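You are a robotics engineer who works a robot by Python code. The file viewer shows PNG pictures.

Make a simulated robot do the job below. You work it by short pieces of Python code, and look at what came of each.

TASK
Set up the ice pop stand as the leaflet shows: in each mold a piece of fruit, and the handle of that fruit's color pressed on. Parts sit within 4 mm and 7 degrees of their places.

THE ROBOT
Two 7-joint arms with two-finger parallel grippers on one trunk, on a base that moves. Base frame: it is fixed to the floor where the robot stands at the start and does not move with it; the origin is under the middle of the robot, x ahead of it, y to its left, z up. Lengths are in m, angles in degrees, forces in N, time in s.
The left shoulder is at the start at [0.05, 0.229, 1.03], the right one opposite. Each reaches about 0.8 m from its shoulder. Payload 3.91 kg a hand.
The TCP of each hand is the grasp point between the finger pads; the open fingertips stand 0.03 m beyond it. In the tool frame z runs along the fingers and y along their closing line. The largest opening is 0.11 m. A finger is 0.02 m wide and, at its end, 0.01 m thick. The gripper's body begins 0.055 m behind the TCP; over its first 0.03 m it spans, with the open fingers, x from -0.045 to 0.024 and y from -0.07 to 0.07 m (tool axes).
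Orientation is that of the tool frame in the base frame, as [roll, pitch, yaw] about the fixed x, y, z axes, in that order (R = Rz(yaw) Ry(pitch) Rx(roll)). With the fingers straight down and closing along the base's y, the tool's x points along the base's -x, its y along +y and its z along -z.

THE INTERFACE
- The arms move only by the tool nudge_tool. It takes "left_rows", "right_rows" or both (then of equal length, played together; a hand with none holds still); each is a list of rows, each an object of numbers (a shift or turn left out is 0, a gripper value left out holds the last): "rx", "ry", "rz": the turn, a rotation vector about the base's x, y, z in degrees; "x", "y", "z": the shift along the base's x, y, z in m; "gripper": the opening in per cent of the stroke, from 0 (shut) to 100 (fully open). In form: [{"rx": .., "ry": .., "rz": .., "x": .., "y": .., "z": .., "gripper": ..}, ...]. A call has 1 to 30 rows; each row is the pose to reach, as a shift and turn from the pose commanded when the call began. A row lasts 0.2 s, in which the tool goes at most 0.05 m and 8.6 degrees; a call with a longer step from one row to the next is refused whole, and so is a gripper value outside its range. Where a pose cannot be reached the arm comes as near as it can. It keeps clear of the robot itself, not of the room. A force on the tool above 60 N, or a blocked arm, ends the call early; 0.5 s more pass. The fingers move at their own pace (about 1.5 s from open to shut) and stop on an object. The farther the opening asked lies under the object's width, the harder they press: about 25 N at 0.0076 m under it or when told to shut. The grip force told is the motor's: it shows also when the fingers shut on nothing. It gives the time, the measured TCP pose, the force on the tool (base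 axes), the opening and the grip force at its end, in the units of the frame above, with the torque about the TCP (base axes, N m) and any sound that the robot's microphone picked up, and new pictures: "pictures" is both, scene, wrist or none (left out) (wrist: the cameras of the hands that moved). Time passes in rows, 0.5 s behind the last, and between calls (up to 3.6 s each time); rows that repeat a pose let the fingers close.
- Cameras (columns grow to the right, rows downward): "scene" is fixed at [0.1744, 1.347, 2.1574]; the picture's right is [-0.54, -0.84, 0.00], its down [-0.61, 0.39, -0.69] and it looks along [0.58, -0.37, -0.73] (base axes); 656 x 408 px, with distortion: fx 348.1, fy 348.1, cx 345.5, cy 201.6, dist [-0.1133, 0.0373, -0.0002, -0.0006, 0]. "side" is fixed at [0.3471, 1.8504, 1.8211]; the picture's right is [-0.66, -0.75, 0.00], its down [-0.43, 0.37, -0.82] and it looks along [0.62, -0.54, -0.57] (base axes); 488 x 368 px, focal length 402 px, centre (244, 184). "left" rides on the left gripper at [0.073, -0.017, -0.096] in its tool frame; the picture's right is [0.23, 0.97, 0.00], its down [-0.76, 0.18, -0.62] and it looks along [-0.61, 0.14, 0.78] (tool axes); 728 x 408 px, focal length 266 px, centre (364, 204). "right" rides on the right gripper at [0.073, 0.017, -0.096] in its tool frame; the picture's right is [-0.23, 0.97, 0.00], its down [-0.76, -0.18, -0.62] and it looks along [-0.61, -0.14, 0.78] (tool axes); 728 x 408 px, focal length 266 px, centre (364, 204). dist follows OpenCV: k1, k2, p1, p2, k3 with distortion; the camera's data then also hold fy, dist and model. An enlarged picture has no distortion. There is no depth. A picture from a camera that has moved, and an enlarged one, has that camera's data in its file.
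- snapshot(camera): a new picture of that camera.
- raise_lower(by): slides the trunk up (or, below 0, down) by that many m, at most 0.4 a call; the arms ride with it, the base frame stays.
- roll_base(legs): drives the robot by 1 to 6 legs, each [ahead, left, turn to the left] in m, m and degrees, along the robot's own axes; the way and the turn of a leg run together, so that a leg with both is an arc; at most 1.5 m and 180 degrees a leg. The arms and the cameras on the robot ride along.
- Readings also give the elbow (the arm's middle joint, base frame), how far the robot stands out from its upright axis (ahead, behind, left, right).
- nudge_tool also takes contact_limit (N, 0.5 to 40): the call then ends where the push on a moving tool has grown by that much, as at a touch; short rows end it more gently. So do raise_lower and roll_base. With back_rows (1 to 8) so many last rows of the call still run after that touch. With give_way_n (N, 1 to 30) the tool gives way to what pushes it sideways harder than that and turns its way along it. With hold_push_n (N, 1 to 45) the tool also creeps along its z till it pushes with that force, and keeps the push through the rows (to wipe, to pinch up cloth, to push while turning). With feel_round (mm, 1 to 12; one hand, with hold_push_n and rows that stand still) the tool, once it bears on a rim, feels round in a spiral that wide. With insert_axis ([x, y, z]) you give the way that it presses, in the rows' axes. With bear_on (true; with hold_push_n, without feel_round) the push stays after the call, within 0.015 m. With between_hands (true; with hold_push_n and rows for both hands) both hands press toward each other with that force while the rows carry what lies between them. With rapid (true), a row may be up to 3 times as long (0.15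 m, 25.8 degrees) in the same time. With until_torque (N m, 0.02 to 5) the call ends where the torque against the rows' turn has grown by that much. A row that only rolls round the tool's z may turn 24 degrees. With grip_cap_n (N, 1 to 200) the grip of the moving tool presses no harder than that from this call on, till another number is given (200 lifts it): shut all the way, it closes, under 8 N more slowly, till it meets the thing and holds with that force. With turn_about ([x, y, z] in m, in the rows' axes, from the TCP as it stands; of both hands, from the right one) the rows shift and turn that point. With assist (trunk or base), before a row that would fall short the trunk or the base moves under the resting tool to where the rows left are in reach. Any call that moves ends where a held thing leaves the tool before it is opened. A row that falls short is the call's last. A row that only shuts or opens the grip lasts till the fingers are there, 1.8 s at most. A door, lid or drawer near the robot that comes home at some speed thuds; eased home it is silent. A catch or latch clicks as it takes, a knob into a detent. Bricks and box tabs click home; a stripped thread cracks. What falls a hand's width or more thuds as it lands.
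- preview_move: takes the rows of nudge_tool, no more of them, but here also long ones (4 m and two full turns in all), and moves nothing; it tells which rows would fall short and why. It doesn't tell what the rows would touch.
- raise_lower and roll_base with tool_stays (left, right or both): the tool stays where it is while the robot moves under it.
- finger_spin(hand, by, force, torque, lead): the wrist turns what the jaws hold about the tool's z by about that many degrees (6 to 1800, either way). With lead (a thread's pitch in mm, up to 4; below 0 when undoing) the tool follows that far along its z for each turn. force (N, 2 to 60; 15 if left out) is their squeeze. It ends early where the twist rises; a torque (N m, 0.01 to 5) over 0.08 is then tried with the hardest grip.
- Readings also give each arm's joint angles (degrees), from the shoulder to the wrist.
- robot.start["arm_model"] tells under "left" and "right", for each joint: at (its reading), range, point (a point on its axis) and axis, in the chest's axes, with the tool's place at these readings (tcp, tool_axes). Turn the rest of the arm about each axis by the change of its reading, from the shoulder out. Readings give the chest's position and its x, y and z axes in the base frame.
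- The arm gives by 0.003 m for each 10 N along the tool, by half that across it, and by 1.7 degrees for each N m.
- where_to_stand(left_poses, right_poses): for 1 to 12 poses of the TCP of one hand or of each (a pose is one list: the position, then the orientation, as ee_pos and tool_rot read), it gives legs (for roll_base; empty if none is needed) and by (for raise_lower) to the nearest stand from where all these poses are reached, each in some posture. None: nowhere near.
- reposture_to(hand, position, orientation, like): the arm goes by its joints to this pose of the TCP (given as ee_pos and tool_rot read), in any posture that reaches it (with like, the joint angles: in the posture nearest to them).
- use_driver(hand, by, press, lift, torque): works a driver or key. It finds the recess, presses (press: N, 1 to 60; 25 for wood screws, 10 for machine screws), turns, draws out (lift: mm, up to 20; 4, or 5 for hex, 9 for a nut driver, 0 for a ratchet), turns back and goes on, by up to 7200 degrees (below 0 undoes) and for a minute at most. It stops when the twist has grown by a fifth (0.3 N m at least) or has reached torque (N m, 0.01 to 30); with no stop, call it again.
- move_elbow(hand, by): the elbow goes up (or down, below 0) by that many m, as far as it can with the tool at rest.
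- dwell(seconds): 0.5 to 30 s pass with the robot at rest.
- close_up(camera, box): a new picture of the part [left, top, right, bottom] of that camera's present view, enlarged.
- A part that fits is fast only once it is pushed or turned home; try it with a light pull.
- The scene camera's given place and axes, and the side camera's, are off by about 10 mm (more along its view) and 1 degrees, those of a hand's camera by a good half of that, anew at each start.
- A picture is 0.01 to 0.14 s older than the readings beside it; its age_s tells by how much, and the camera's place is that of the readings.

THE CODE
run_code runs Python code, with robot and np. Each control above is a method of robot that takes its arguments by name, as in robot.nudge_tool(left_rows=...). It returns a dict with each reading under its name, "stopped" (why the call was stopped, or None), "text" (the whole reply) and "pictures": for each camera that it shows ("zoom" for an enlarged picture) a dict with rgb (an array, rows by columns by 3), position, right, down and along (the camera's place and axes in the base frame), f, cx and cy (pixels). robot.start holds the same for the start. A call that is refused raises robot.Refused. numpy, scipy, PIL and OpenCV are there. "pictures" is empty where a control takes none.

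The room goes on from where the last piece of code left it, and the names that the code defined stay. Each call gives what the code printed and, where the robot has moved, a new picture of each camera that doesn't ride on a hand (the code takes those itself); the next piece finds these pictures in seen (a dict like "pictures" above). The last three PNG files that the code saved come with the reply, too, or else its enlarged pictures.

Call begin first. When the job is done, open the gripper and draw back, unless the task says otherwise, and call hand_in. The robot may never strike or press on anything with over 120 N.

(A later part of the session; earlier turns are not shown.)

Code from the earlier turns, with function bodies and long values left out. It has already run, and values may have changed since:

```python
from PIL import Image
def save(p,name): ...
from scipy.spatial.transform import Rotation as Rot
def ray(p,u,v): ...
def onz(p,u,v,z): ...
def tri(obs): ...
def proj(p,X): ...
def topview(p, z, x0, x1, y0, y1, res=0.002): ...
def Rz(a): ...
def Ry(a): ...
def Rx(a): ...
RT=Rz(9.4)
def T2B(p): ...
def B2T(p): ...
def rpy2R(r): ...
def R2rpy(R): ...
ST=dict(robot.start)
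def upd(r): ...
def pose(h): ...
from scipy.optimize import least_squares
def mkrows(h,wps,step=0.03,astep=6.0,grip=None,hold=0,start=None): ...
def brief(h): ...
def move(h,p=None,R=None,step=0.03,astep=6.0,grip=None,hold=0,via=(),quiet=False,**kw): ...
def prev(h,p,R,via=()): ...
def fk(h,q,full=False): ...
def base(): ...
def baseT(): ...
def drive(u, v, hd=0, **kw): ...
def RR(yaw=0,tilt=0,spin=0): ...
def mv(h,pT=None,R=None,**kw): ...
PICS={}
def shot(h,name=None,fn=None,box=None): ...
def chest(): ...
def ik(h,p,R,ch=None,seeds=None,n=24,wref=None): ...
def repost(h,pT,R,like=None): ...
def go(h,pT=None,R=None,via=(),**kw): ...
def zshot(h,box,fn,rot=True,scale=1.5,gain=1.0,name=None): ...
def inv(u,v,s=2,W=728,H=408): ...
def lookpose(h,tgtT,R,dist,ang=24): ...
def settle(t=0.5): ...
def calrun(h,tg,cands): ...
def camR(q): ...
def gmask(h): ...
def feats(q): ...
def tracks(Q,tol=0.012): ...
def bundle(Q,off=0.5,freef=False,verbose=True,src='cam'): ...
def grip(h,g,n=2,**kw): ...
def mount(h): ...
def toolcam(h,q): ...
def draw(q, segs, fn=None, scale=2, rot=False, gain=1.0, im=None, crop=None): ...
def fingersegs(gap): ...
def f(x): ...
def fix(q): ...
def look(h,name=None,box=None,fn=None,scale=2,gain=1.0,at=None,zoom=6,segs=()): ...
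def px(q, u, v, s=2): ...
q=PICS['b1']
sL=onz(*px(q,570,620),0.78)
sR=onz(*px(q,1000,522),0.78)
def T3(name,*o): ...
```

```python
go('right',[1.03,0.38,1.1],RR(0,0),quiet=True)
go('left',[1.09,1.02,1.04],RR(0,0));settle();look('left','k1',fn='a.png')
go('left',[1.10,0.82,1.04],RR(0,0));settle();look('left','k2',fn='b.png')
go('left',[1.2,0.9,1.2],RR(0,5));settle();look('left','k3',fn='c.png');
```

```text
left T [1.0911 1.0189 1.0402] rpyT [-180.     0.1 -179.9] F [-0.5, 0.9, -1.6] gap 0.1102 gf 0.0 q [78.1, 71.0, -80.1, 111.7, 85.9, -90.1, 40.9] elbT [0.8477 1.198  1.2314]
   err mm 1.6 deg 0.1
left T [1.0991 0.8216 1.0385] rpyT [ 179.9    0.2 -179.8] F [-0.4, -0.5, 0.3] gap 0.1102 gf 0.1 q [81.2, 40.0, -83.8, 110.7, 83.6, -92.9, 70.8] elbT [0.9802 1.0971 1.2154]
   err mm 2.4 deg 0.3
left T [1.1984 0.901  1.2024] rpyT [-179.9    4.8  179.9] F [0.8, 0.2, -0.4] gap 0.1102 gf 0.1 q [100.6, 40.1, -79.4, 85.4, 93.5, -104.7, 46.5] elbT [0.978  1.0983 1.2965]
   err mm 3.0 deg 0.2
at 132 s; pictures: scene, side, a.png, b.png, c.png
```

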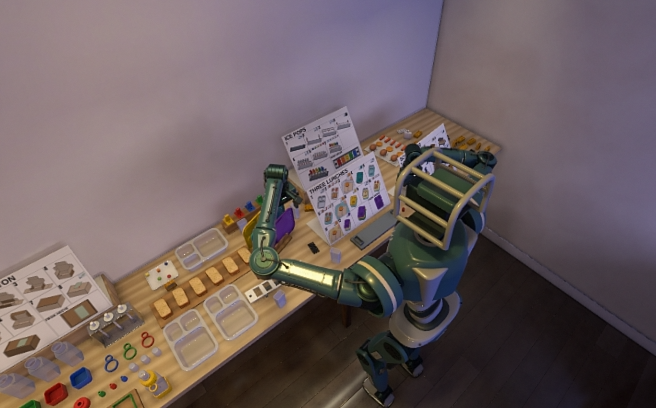

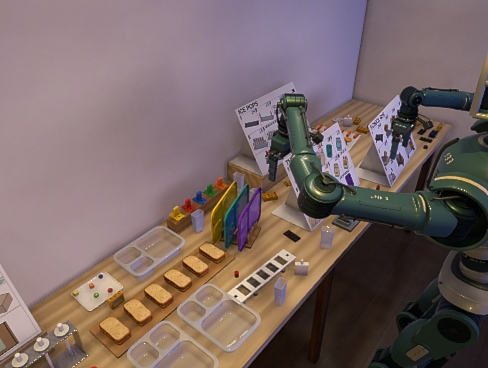

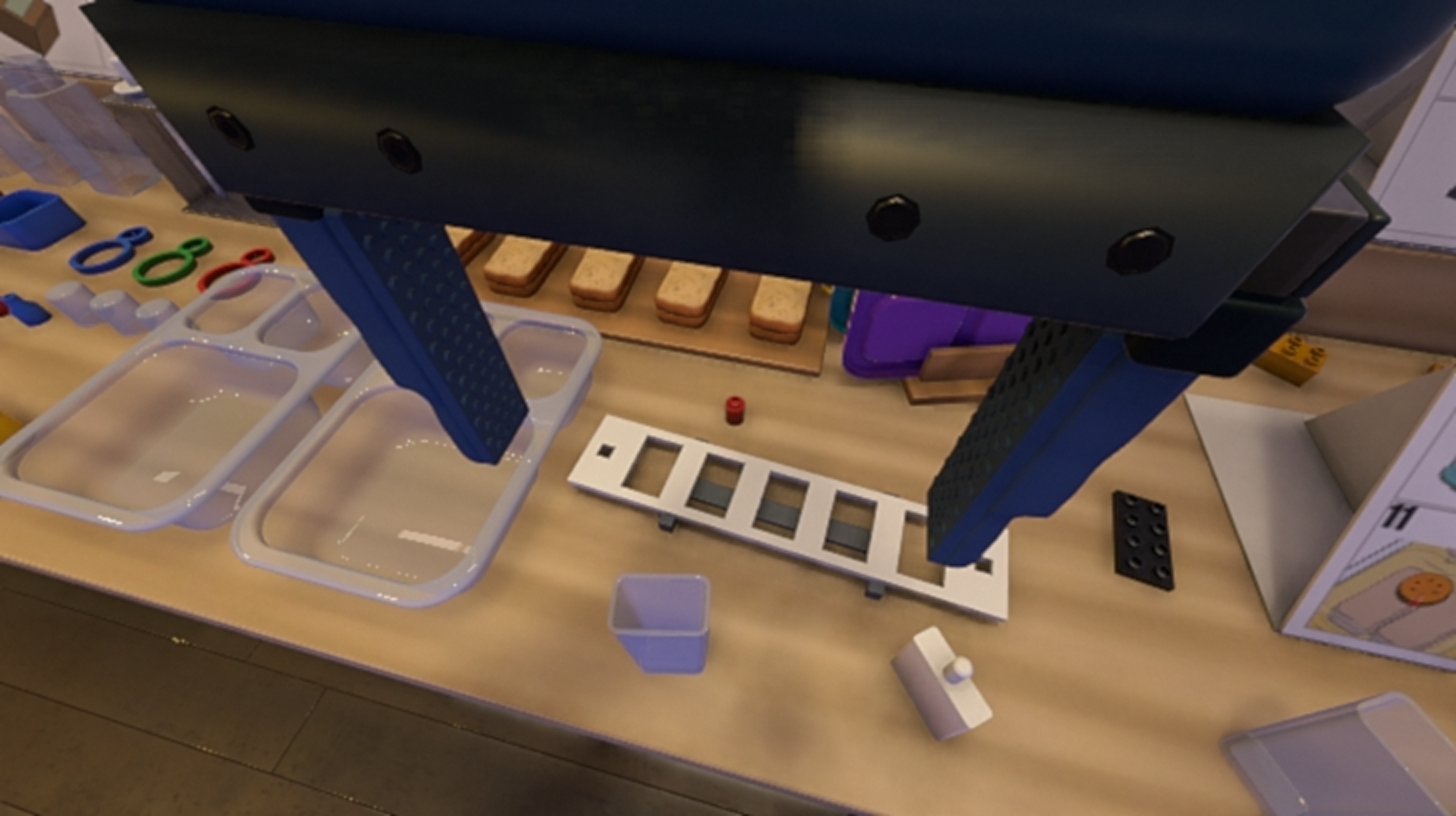

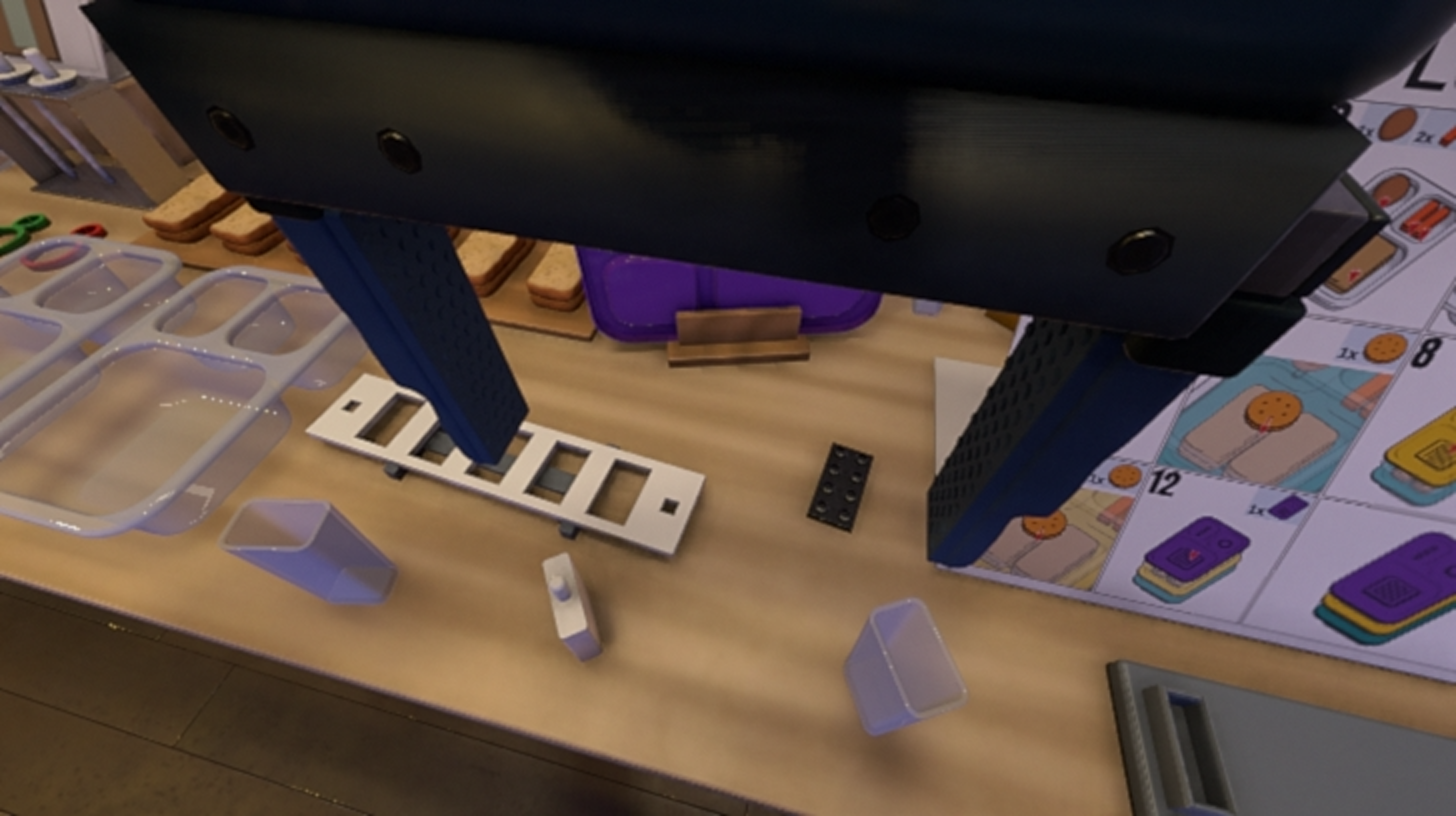

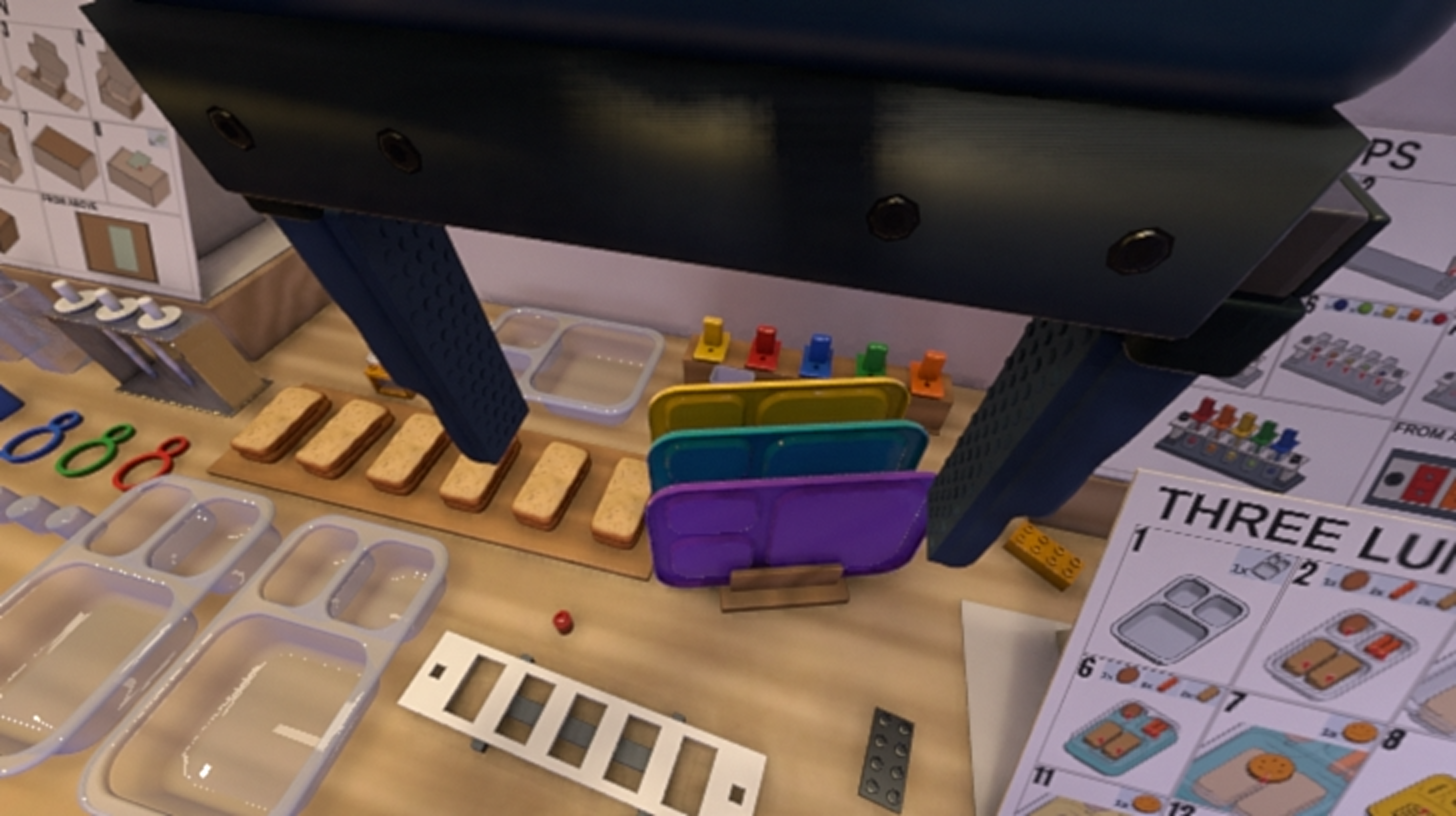

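```python
P1=T3('post pin',('k1',960,665),('k2',560,585))
MA=T3('moldA',('k1',660,603),('k2',277,526))
RL=T3('rack hole L',('k1',606,451),('k2',351,405));RRh=T3('rack hole R',('k1',984,566),('k2',670,506))
MB=onz(*px(PICS['k2'],918,660),MA[2]);print(MB)
go('left',[1.10,0.80,1.0],RR(0,0),quiet=True);settle()
look('left','p1a',at=P1-[0,0,.025],zoom=4.5,fn='a.png');look('left','mAa',at=MA-[0,0,.035],zoom=3);look('left','mBa',at=MB-[0,0,.035],zoom=3);look('left','rRa',at=RRh+[0,.03,0],zoom=4)
go('left',[1.09,0.99,1.0],RR(0,0),quiet=True);settle()
look('left','p1b',at=P1-[0,0,.025],zoom=4.5,fn='b.png');look('left','mAb',at=MA-[0,0,.035],zoom=3);look('left','rLb',at=RL-[0,.03,0],zoom=4);look('left','k4');
```

```text
post pin [1.1055 0.9044 0.8614] [0.85 0.85]
moldA [1.0934 1.0464 0.8829] [0.78 0.78]
rack hole L [1.2045 1.1283 0.8192] [0.01 0.01]
rack hole R [1.1816 0.8733 0.8183] [0.27 0.27]
[1.1052 0.7317 0.8829]
left T [1.1011 0.7965 0.9992] rpyT [179.9  -0.1 179.9] F [-0.4, 0.3, 0.0] gap 0.1102 gf 0.1 q [80.4, 35.5, -89.5, 107.4, 81.1, -87.6, 72.2] elbT [0.995  1.0768 1.205 ]
   err mm 3.8 deg 0.2
at 137 s; pictures: scene, side, a.png, b.png
```

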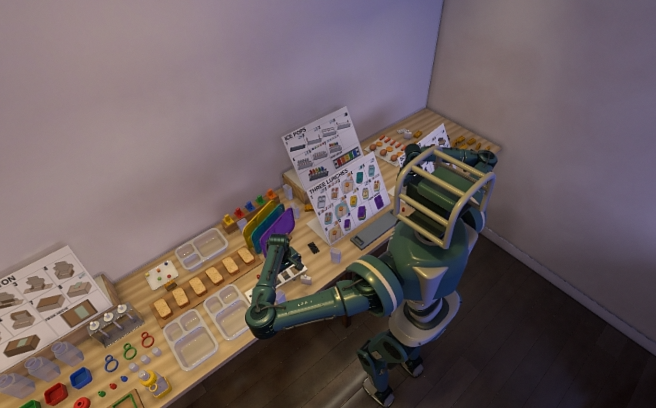

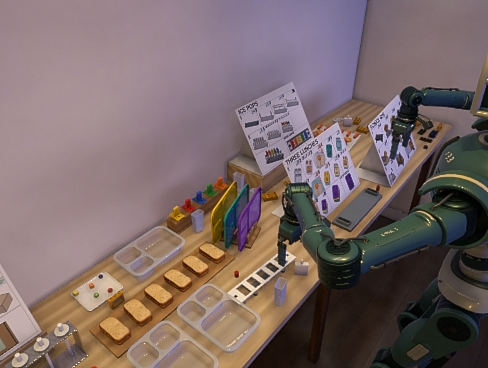

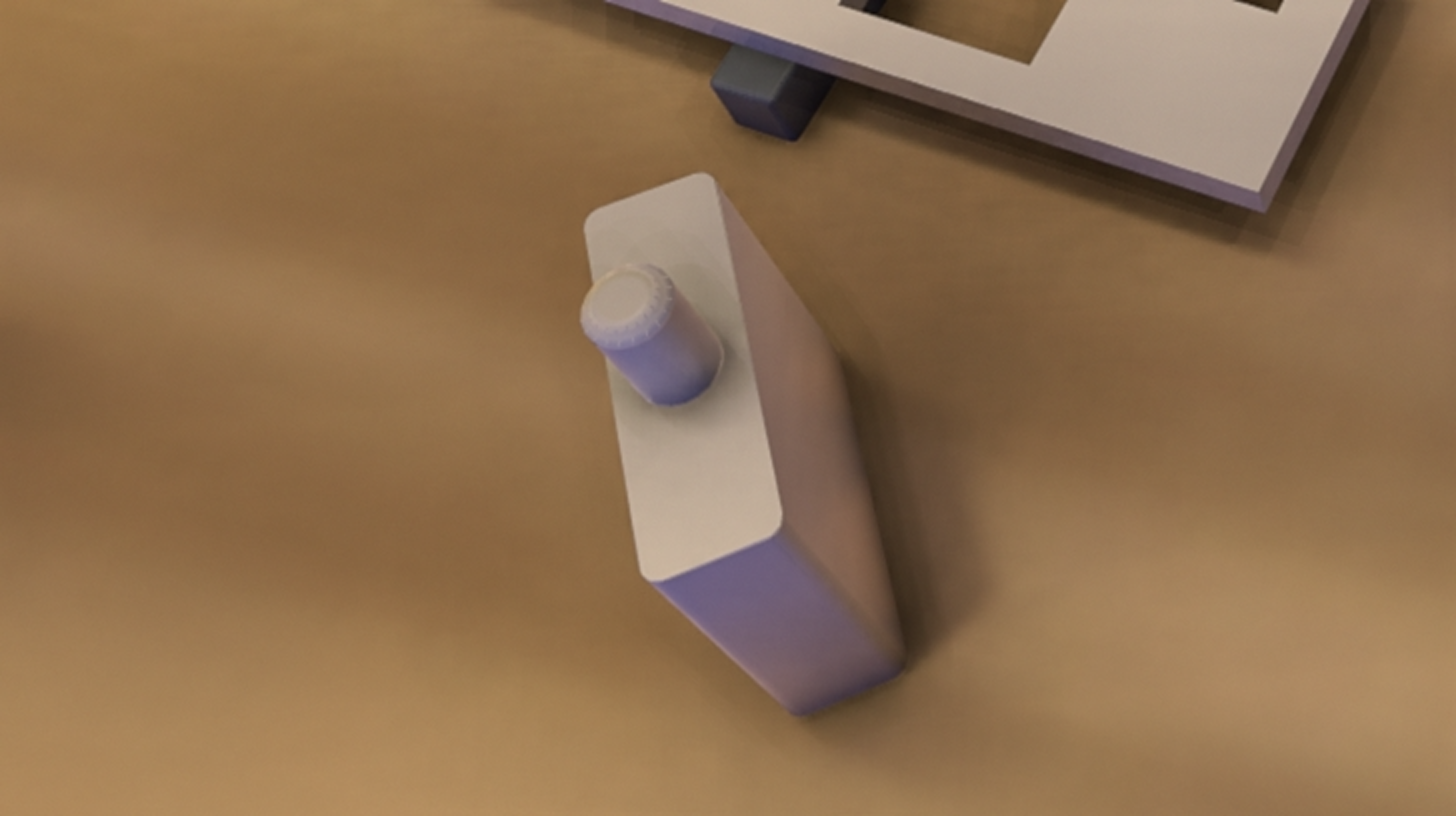

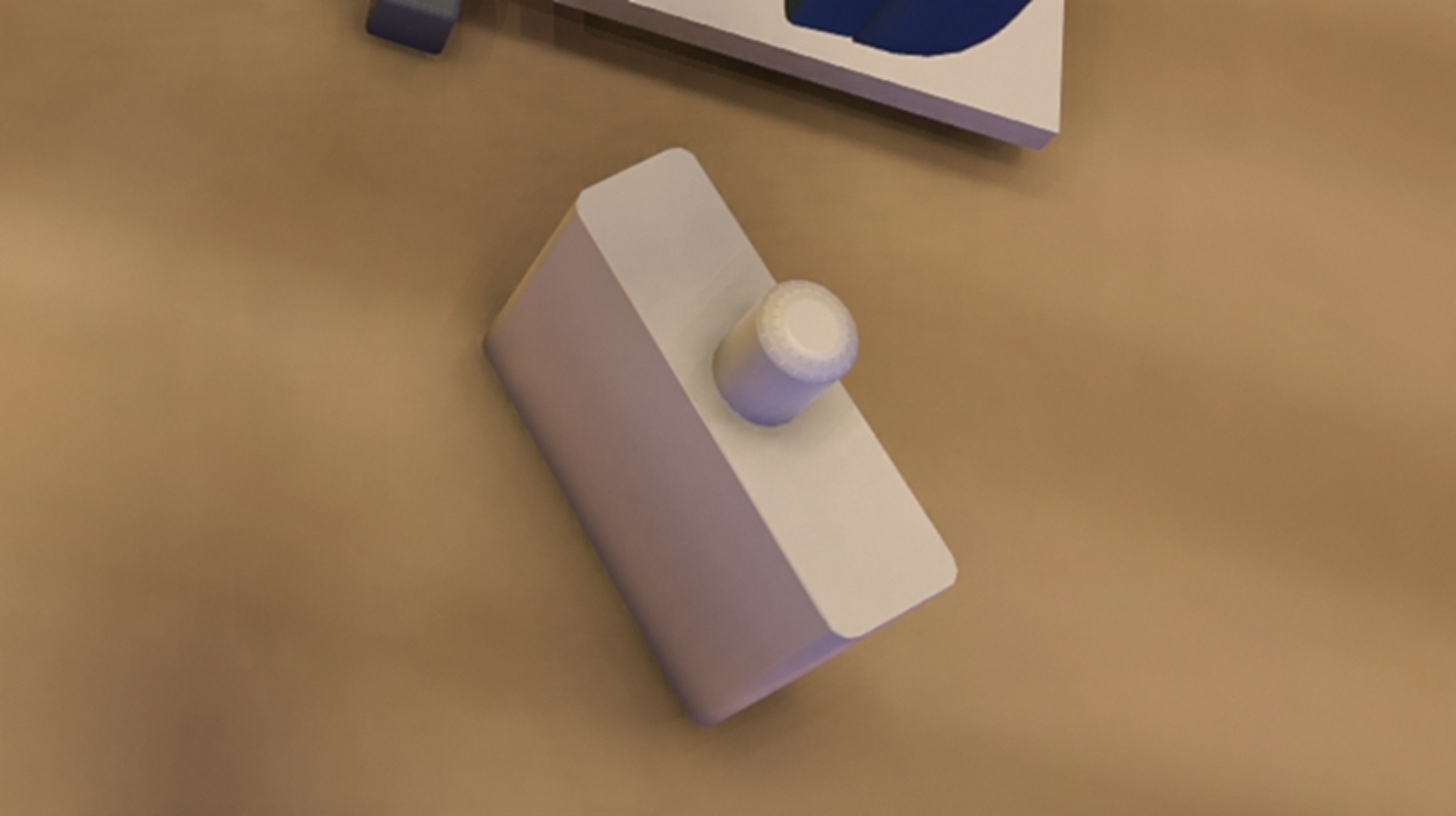

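```python
from scipy.ndimage import map_coordinates,gaussian_filter
def projN(q,X):
    d=np.asarray(X,float)-q['position'];z=d@q['along']
    return np.c_[q['cx']+q['f']*(d@q['right'])/z,q['cy']+q['f']*(d@q['down'])/z]
def seg(a,b,n=12,t0=0.12,t1=0.88):
    a=np.array(a,float);b=np.array(b,float);return a+np.linspace(t0,t1,n)[:,None]*(b-a)
def rect(c,yaw,a,b,R=None):
    R=Rz(yaw) if R is None else R
    return [np.array(c)+R@np.array([sx*a/2,sy*b/2,0]) for sx,sy in[(1,1),(1,-1),(-1,-1),(-1,1)]]
def rectsegs(c,yaw,a,b,n=12,R=None,t0=0.15,t1=0.85):
    P=rect(c,yaw,a,b,R);return [seg(P[i],P[(i+1)%4],n,t0,t1) for i in range(4)]
def circ(c,r,a0=0,a1=360,n=24,R=np.eye(3)):
    t=np.radians(np.linspace(a0,a1,n));return np.array(c)+(R@np.array([r*np.cos(t),r*np.sin(t),0*t])).T
def efit(model,x0,Q,sd,rads=(8,5,3,2),verbose=True):
    # model(x,i)-> list of polylines for picture i
    x=np.array(x0,float);x0=x.copy();sd=np.array(sd,float)
    for q in Q:
        if 'sm' not in q: q['sm']=np.stack([gaussian_filter(q['rgb'][...,k].astype(float),0.8) for k in range(3)])
    for rad in rads:
        tg=[]
        for i,q in enumerate(Q):
            U=[];Nn=[]
            for pl in model(x,i):
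                uv=projN(q,pl);t=np.gradient(uv,axis=0);t/=np.linalg.norm(t,axis=1,keepdims=True)+1e-9
                U.append(uv);Nn.append(np.c_[-t[:,1],t[:,0]])
            U=np.vstack(U);Nn=np.vstack(Nn);Tn=np.c_[Nn[:,1],-Nn[:,0]];s=np.arange(-rad-.5,rad+.51,.25)
            g=0
            for k in range(3):
                v=0
                for o in(-2,-1,0,1,2):
                    Pp=U[:,None]+s[None,:,None]*Nn[:,None]+o*Tn[:,None]-.5
                    v=v+map_coordinates(q['sm'][k],[Pp[...,1],Pp[...,0]],order=1,mode='nearest')/5
                g=g+(v[:,4:]-v[:,:-4])**2
            g=np.sqrt(g);sc=s[2:-2];j=(g*np.exp(-sc**2/(2*(1.2*rad)**2))).argmax(1);gm=g[np.arange(len(j)),j]
            ok=(gm>2.5)&(j>0)&(j<len(sc)-1)&(U[:,0]>2)&(U[:,0]<q['rgb'].shape[1]-2)&(U[:,1]>2)&(U[:,1]<q['rgb'].shape[0]-2)
            tg.append((U+sc[j][:,None]*Nn,Nn,ok))
        def f(y):
            xx=x0+y*sd
            return np.concatenate([(((projN(q,np.vstack(model(xx,i)))-tg[i][0])*tg[i][1]).sum(1))[tg[i][2]] for i,q in enumerate(Q)]+[y*0.5])
        s=least_squares(f,(x-x0)/sd,loss='cauchy',f_scale=max(0.7,rad/4));x=x0+s.x*sd
    if verbose: print('fit',x,'med res px %.2f n %d'%(np.median(np.abs(s.fun[:-len(x)])),len(s.fun)-len(x)))
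    return x
def over(model,x,Q,fn,scale=1,gain=1.0,extra=None):
    ims=[draw(q,[(pl,(0,255,0)) for pl in model(x,i)]+(extra or []),None,scale,True,gain) for i,q in enumerate(Q)]
    if len(ims)>2 and len(ims)%2: ims.append(ims[0]*0)
    im=np.hstack(ims) if len(ims)<=2 else np.vstack([np.hstack(ims[i:i+2]) for i in range(0,len(ims),2)])
    Image.fromarray(im).save(fn)
pin=T3('pin top',('p1a',622,299),('p1b',811,323))
cs=[T3('c',('p1a',*a),('p1b',*b)) for a,b in[((582,216),(573,196)),((714,168),(687,142)),((784,532),(962,579)),((644,585),(842,644))]]
T3('bottom',('p1a',797,718),('p1b',704,728))
c=np.mean(cs,0);d=(cs[0]+cs[1]-cs[2]-cs[3])/2
x=efit(lambda x,i:rectsegs(x[:3],x[3],x[4],x[5]),[*c,np.degrees(np.arctan2(d[1],d[0])),.044,.014],[PICS['p1a'],PICS['p1b']],[.003]*3+[3,.002,.002]);POST1=x
over(lambda x,i:rectsegs(x[:3],x[3],x[4],x[5])+[circ(x[:3],.0045),circ([x[0],x[1],pin[2]],.003)]+rectsegs([x[0],x[1],.805],x[3],x[4],x[5]),x,[PICS['p1a'],PICS['p1b']],'a.png')
```

```text
pin top [1.1045 0.905  0.8669] [0.44 0.44]
c [1.1175 0.9236 0.8503] [0.42 0.42]
c [1.1262 0.9125 0.8499] [0.29 0.29]
c [1.091  0.8862 0.8496] [0.31 0.31]
c [1.0828 0.8971 0.85  ] [0.27 0.27]
bottom [1.0832 0.8965 0.8013] [0.29 0.29]
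fit [ 1.1045  0.9051  0.8503 37.3622  0.044   0.0142] med res px 0.16 n 80
at 137 s; pictures: a.png
```

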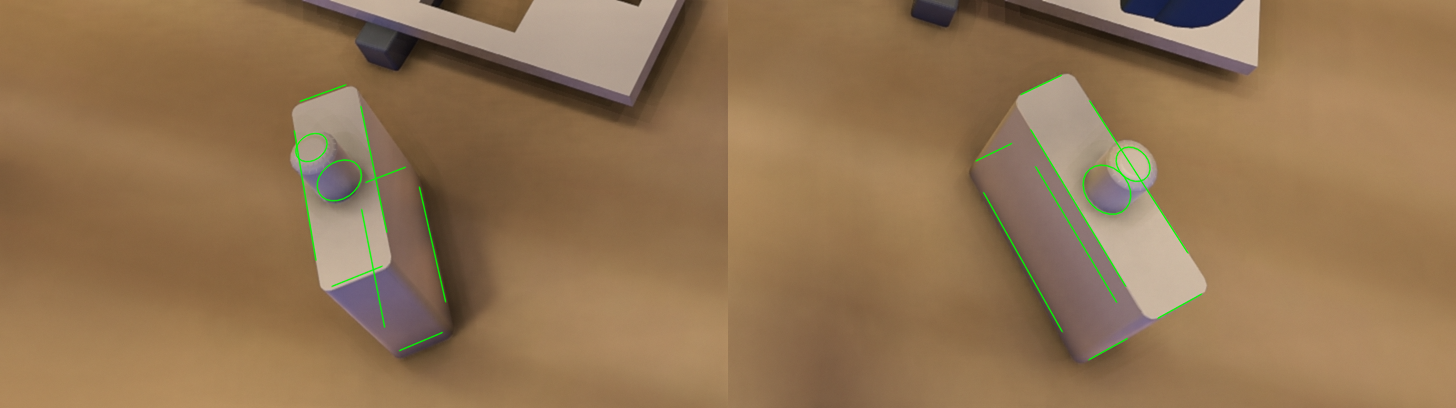

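```python
def poseT(h):
    p,R=pose(h);return B2T(p),RT.T@R
def fine(h,pT,R,tol=0.0007,n=2,**kw):
    r=go(h,pT,R,quiet=True,hold=1,**kw)
    if r['stopped']: return r
    for i in range(n):
        settle();p,Rm=pose(h)
        e=np.linalg.norm(p-T2B(pT));ea=np.degrees(Rot.from_matrix(Rm@R.T).magnitude())
        if e<tol and ea<0.3: break
        if e>0.01: print('large error',e);break
        r=mv(h,pT,R,quiet=True,hold=1)
    brief(h);return r
Rp=RR(POST1[3],0)
fine('left',[POST1[0],POST1[1],0.93],Rp,grip=40)
postm=lambda x,i:rectsegs(x[:3],x[3],.044,.014)
q=look('left','p1c',at=POST1[:3],zoom=3,fn='a.png',segs=[(s,(0,255,0)) for s in postm(POST1,0)])
x=efit(lambda x,i:rectsegs(x[:3],x[3],.044,.0141),POST1[:4],[q],[.002,.002,.0005,2]);print(q['ptool'])
```

```text
left T [1.1038 0.9044 0.9293] rpyT [ 179.8    0.1 -142.8] F [0.4, 0.5, -1.1] gap 0.0437 gf 0.0 q [71.5, 50.9, -91.3, 106.5, 74.0, -78.7, 95.0] elbT [0.9336 1.1409 1.1851]
fit [ 1.1032  0.9046  0.8512 37.2321] med res px 0.04 n 47
[1.1033 0.9041 0.929 ]
at 141 s; pictures: scene, side, a.png
```

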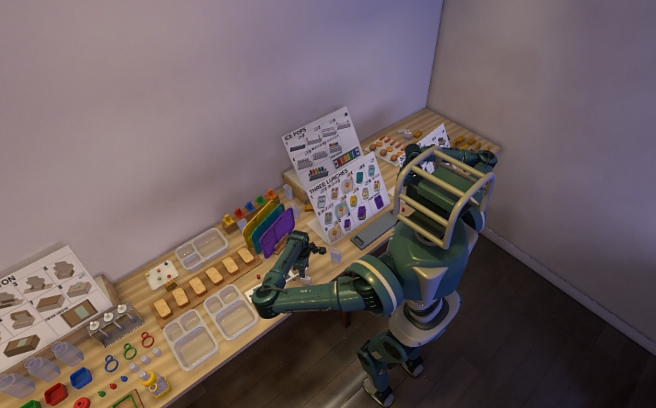

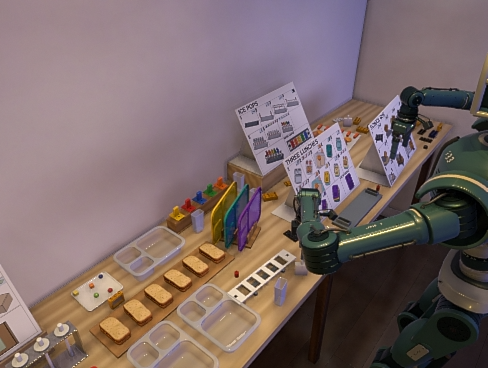

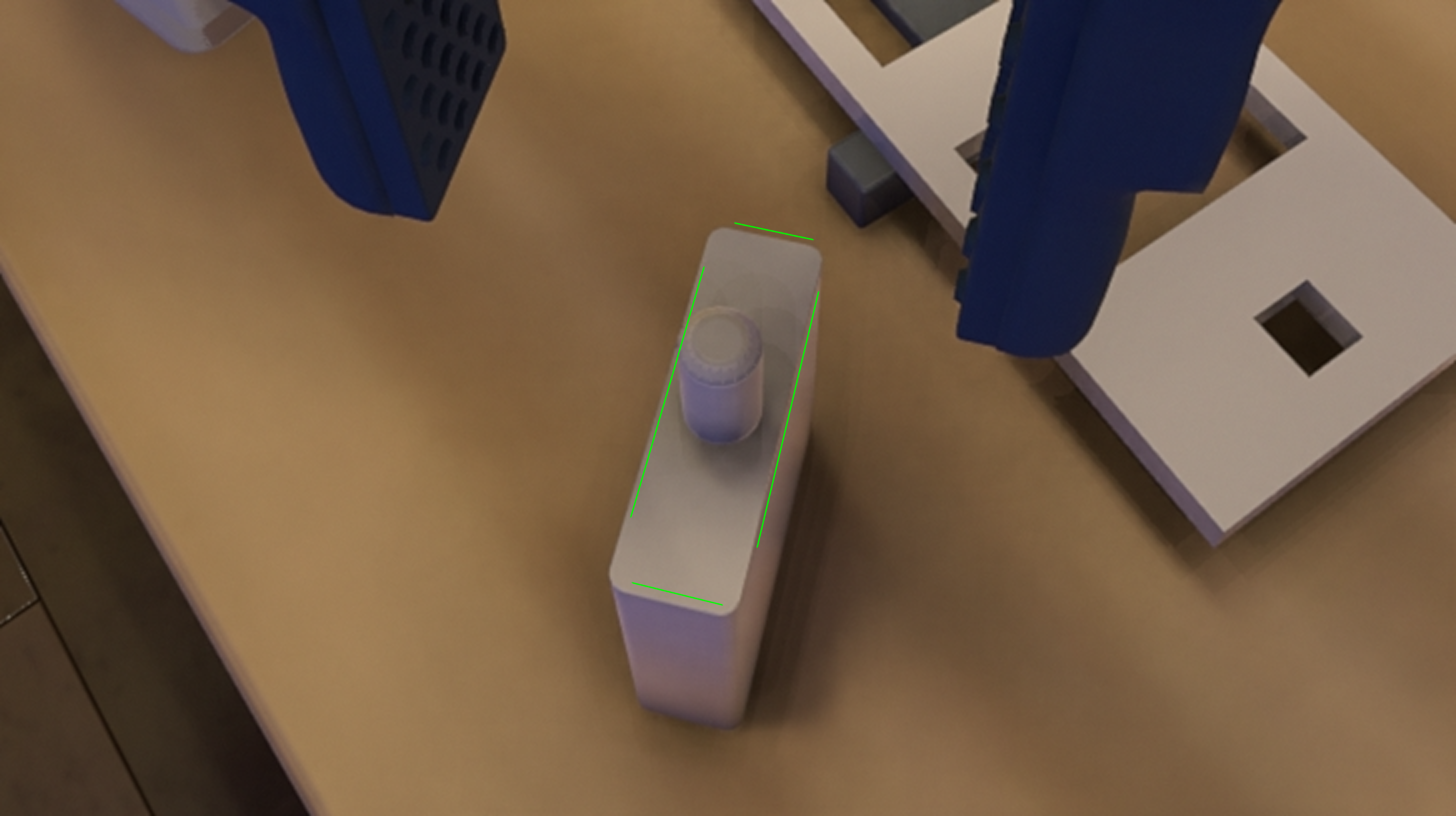

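```python
fine('left',[1.1037,0.9048,0.858],Rp,step=0.015)
grip('left',0,n=3,grip_cap_n=25)
settle();q=look('left','p1d',at=POST1[:3],zoom=2.2,fn='a.png',gain=1.3)
go('left',[1.1037,0.9048,0.93],Rp,step=0.012)
```

```text
left T [1.1039 0.9039 0.857 ] rpyT [ 179.9   -0.3 -142.1] F [-0.3, -0.4, -0.3] gap 0.0437 gf 0.1 q [65.1, 47.4, -95.0, 99.1, 69.2, -70.4, 94.1] elbT [0.933  1.1254 1.1556]
left gap 0.0128 gf 25.2 F [0.0, -0.4, 0.2]
left T [1.1053 0.9057 0.9322] rpyT [ 179.8    0.1 -142.8] F [-0.5, 0.0, -0.3] gap 0.0128 gf 24.7 q [71.3, 51.3, -90.6, 107.0, 74.1, -79.3, 94.8] elbT [0.9307 1.141  1.1824]
   err mm 2.9 deg 0.3
at 148 s; pictures: scene, side, a.png
```

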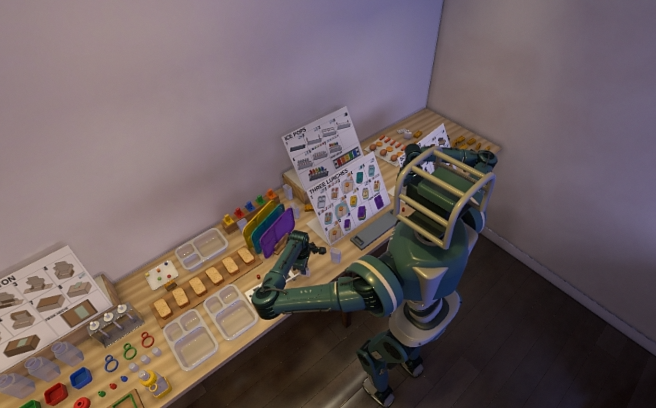

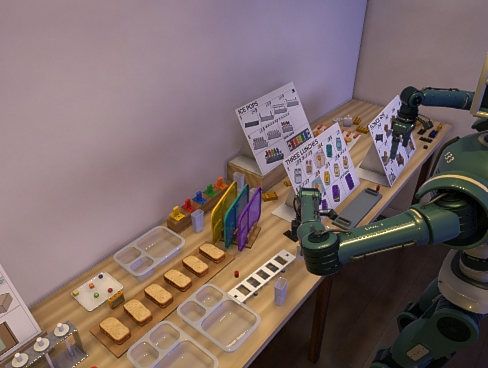

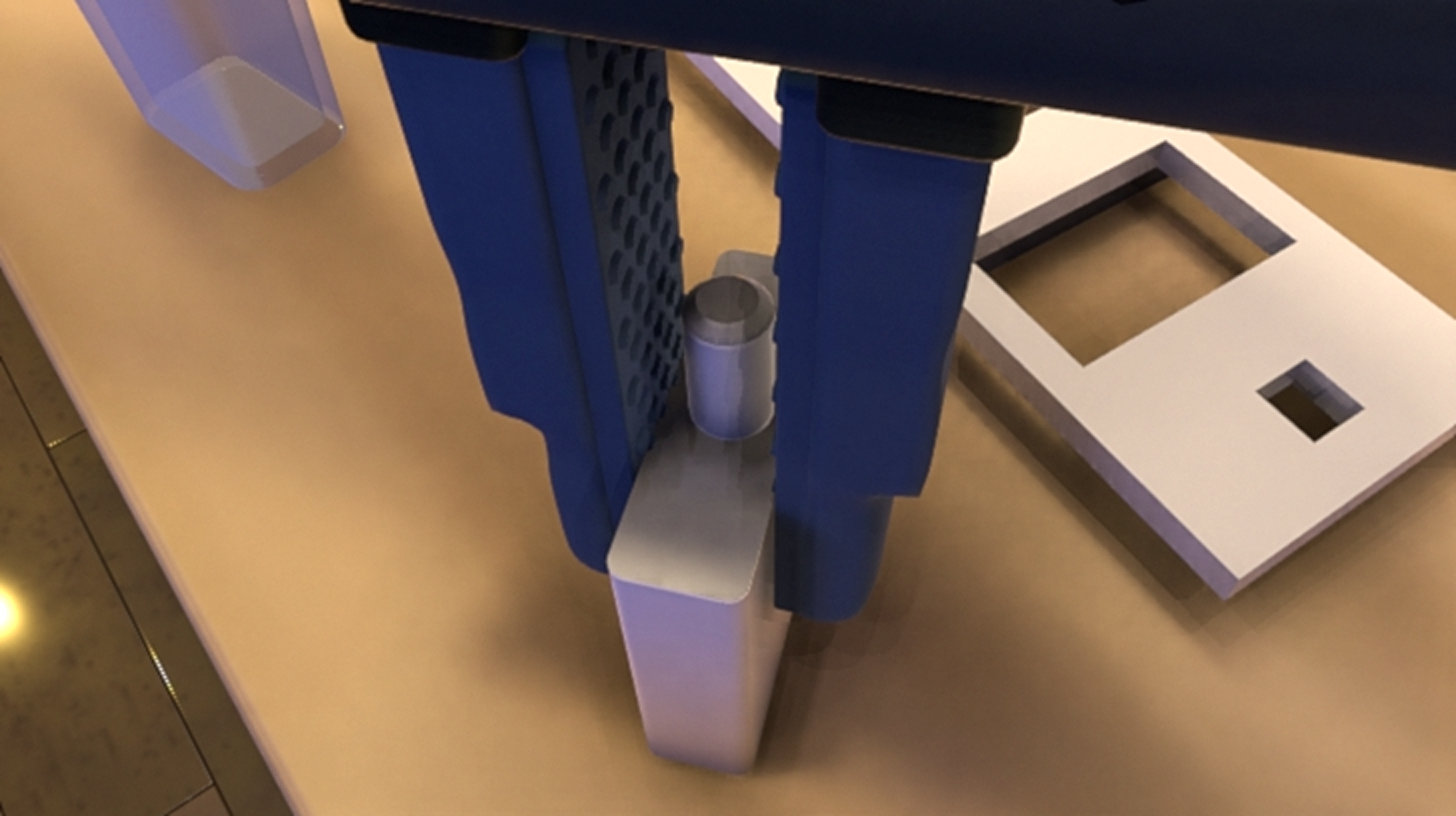

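```python
go('left',[1.09,0.9048,1.0],RR(0,0),quiet=True)
drive(0.68,0.37,0)
SL=np.array([1.112,0.5842]);SR=np.array([1.1115,0.3285])
fine('left',[*SL,0.91],RR(0,0))
q=look('left','i1',at=[*SL,0.86],zoom=2.2,fn='a.png',gain=1.3,segs=[(s,(0,255,0)) for s in rectsegs([*SL,.8173],0,.0525,.0225,t0=0,t1=1)])
```

```text
left T [1.0875 0.9057 0.998 ] rpyT [-179.7   -0.1 -179.8] F [0.9, 0.5, -0.5] gap 0.0128 gf 24.8 q [79.0, 55.1, -88.9, 114.8, 81.1, -85.3, 60.5] elbT [0.9241 1.1527 1.2148]
   err mm 3.3 deg 0.4
baseT (array([0.6816, 0.3748]), 0.1999999999999993) stands [0.453, 0.295, 0.533, 0.587] chest z 1.2514
left T [1.1124 0.5856 0.9082] rpyT [-179.4    0.   179.7] F [-0.3, 0.5, -0.3] gap 0.0128 gf 25.1 q [69.9, 48.0, -92.2, 103.0, 73.0, -76.1, 56.8] elbT [0.9364 0.8208 1.1736]
at 157 s; pictures: scene, side, a.png
```

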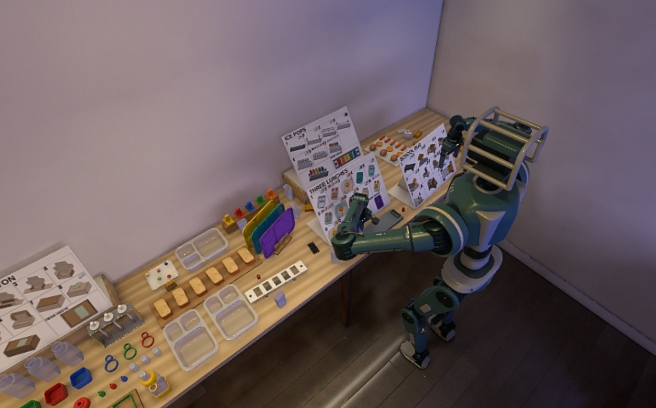

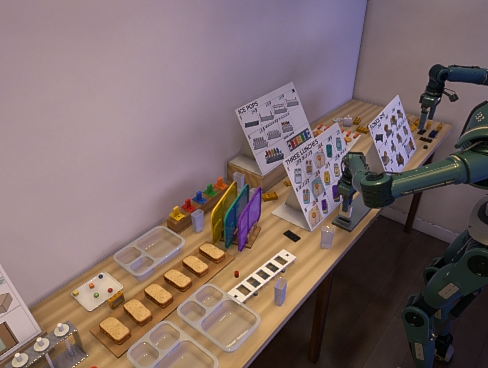

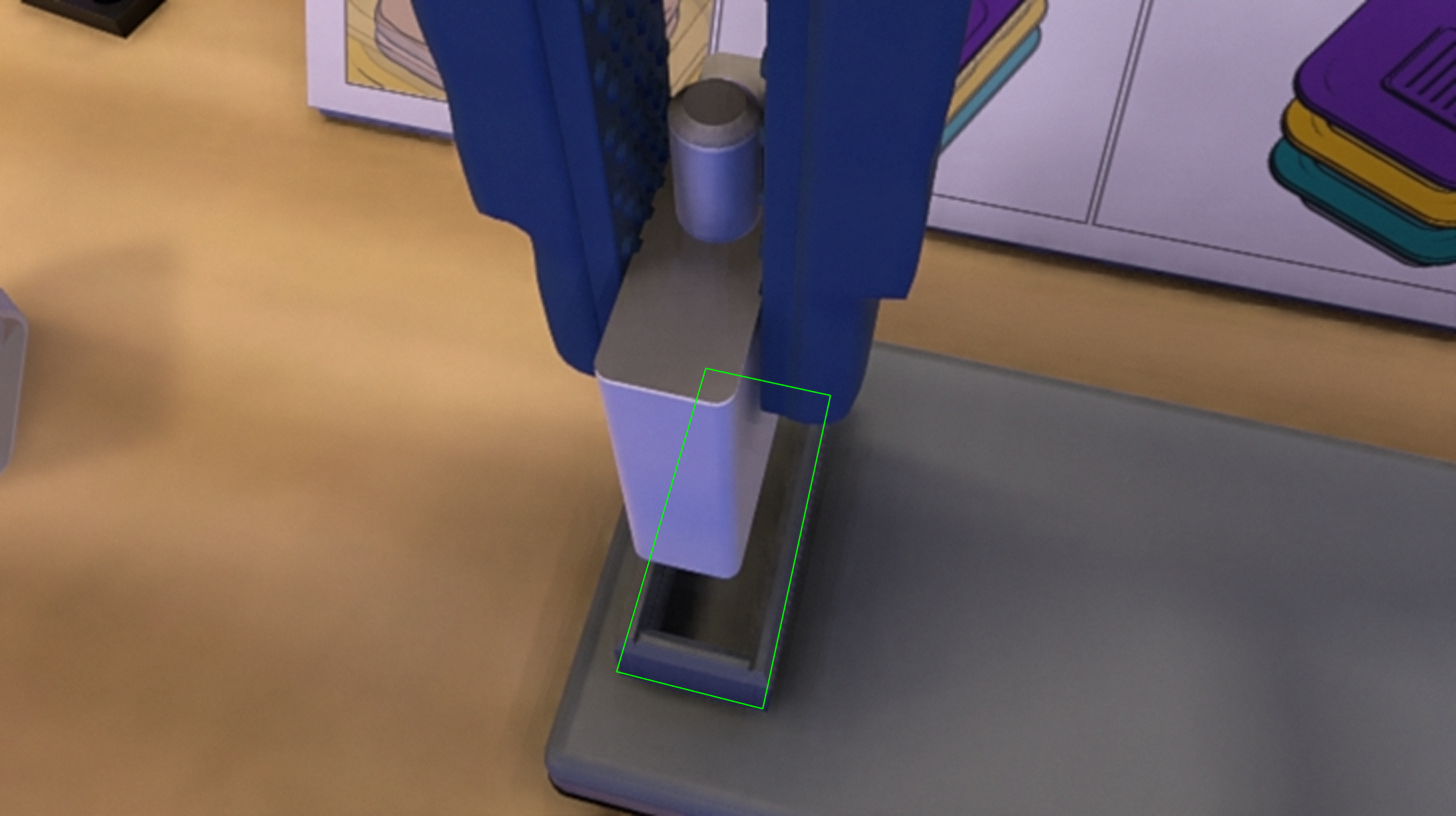

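```python
def RV(a): return Rot.from_rotvec(np.radians(a)).as_matrix()
PH=0.0485
def post_held(x,i,side=1):
    # x: top centre(3), rotvec deg(3)
    R=RV(x[3:6]);c=np.array(x[:3]);W=lambda a,b,z:c+R@np.array([a,b,z])
    return [seg(W(-.022,-.0045,0),W(-.022,.0045,0),8,0,1),seg(W(-.019,.007,0),W(-.008,.007,0),8,0,1),seg(W(-.019,-.007,0),W(-.008,-.007,0),8,0,1),
      seg(W(-.0215,side*.0066,-.004),W(-.0215,side*.0066,-.044),12,0,1),seg(W(-.022,-.004,-PH),W(-.022,.004,-PH),8,0,1),
      seg(W(-.018,-side*.007,-PH),W(.0,-side*.007,-PH),8,0,1),
      circ(W(0,0,0),.0045,110,250,10,R),circ(W(0,0,.0167),.003,0,345,16,R)]
def sock(x,i):
    R=Rz(x[3]);c=np.array(x[:3]);W=lambda a,b,z:c+R@np.array([a,b,z])
    return [seg(W(-.02625,-.01125,0),W(-.02625,.01125,0),12,.05,.95),seg(W(-.02625,-.01125,.0127),W(-.02625,.01125,.0127),12,.05,.95)]
go('left',[*SL,0.893],RR(0,0),step=0.008,hold=2);settle()
q=look('left','i2',at=[SL[0]-.01,SL[1],0.865],zoom=2.4)
c0=q['ptool']+q['Rtool']@[0,0,0.0065]
xp=efit(post_held,[*c0,0,0,0],[q],[.001,.001,.001,.7,.7,.7]);print('tool',q['ptool'],R2rpy(q['Rtool']),'bottom',xp[:3]+RV(xp[3:])@[0,0,-PH])
draw(q,[(s,(0,255,0)) for s in post_held(xp,0)]+[(s,(255,255,0)) for s in rectsegs([*SL,.8173],0,.0525,.0225,t0=0,t1=1)+rectsegs([*SL,.830],0,.0525,.0225,t0=0,t1=1)],'a.png',2,True,1.5);
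```

```text
left T [1.1112 0.5856 0.8948] rpyT [ 179.7    0.  -179.8] F [-0.2, 0.2, 0.3] gap 0.0128 gf 24.8 q [68.5, 46.9, -92.9, 101.6, 71.3, -75.3, 57.6] elbT [0.9379 0.8152 1.1702]
   err mm 2.4 deg 0.4
fit [ 1.112   0.5852  0.8887  0.11   -0.3901  0.5336] med res px 0.23 n 76
tool [1.1109 0.5854 0.8947] [np.float64(179.76897669798765), np.float64(0.08598752873561812), np.float64(-179.88553100281013)] bottom [1.1123 0.5853 0.8402]
at 159 s; pictures: scene, side, a.png
```

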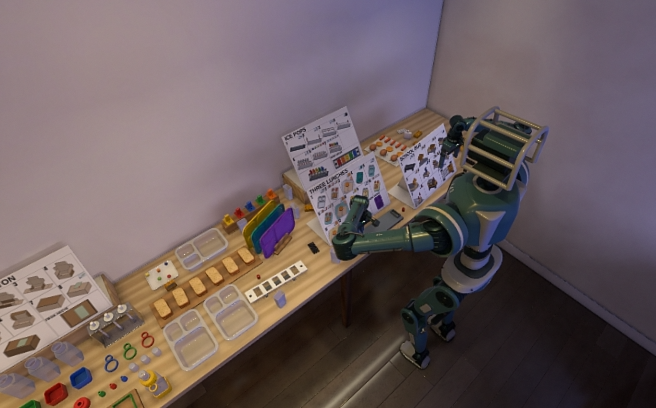

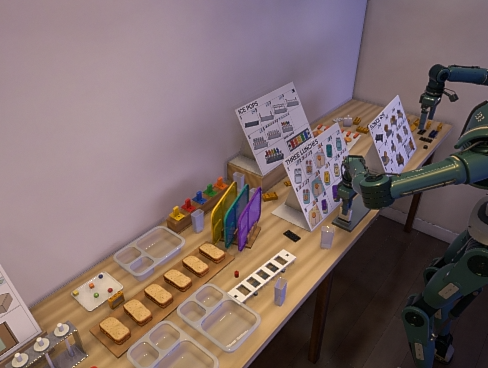

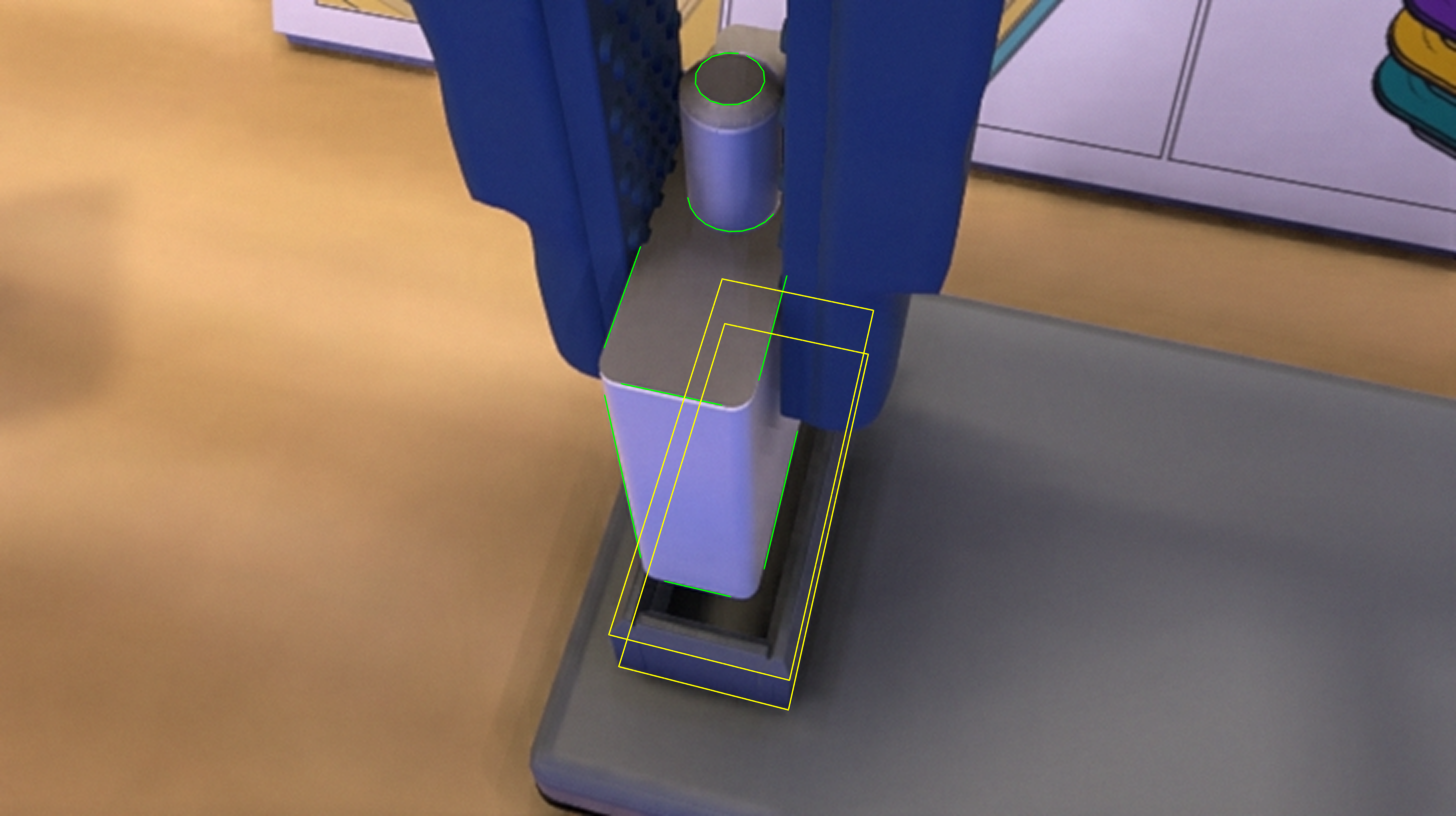

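```python
def rel(h,d=(0,0,0),w=(0,0,0),n=None,hold=1,grip=None,step=0.01,quiet=False,**kw):
    d=T2B(d);w=T2B(w)
    if n is None: n=max(1,int(np.ceil(max(np.linalg.norm(d)/step,np.linalg.norm(w)/5))))
    rows=[]
    for i in list(range(1,n+1))+[n]*hold:
        a=d*i/n;b=w*i/n;row=dict(x=float(a[0]),y=float(a[1]),z=float(a[2]),rx=float(b[0]),ry=float(b[1]),rz=float(b[2]))
        if grip is not None: row['gripper']=float(grip)
        rows.append(row)
    r=upd(robot.nudge_tool(**{h+'_rows':rows},**kw))
    for l in r['text'].split('\n'):
        if any(w in l for w in('sound','short','thud','click','left the','felt','sank','push')): print('  >>',l)
    if not quiet:
        p,R=poseT(h);print(h,p,np.round(R2rpy(R),1),'F_T',np.round(B2T(ST[h+'_ft_force']),1),'M_T',np.round(B2T(ST[h+'_ft_torque']),2),'gap',ST[h+'_finger_gap'])
    return r
rel('left',[-.0003,-.0013,-.004],[0,0,-.4],hold=2)
settle()
q=look('left','i2',at=[SL[0]-.01,SL[1],0.86],zoom=2.4)
xp=efit(post_held,xp+[-.0003,-.0013,-.004,0,0,-.4],[q],[.001,.001,.001,.7,.7,.7]);print('tool',q['ptool'],'bottom',xp[:3]+RV(xp[3:])@[0,0,-PH])
draw(q,[(s,(0,255,0)) for s in post_held(xp,0)]+[(s,(255,255,0)) for s in rectsegs([*SL,.8173],0,.0525,.0225,t0=0,t1=1)+rectsegs([*SL,.830],0,.0525,.0225,t0=0,t1=1)],'a.png',2,True,1.5);
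```

```text
left [1.1121 0.5843 0.8901] [ 179.7    0.  -179.9] F_T [ 0.1  0.3 -0.2] M_T [ 0.01 -0.01  0.03] gap 0.0128
fit [ 1.1128  0.5842  0.8842  0.1617 -0.2862  0.4344] med res px 0.23 n 76
tool [1.1117 0.5843 0.8902] bottom [1.113  0.5843 0.8357]
at 160 s; pictures: scene, side, a.png
```

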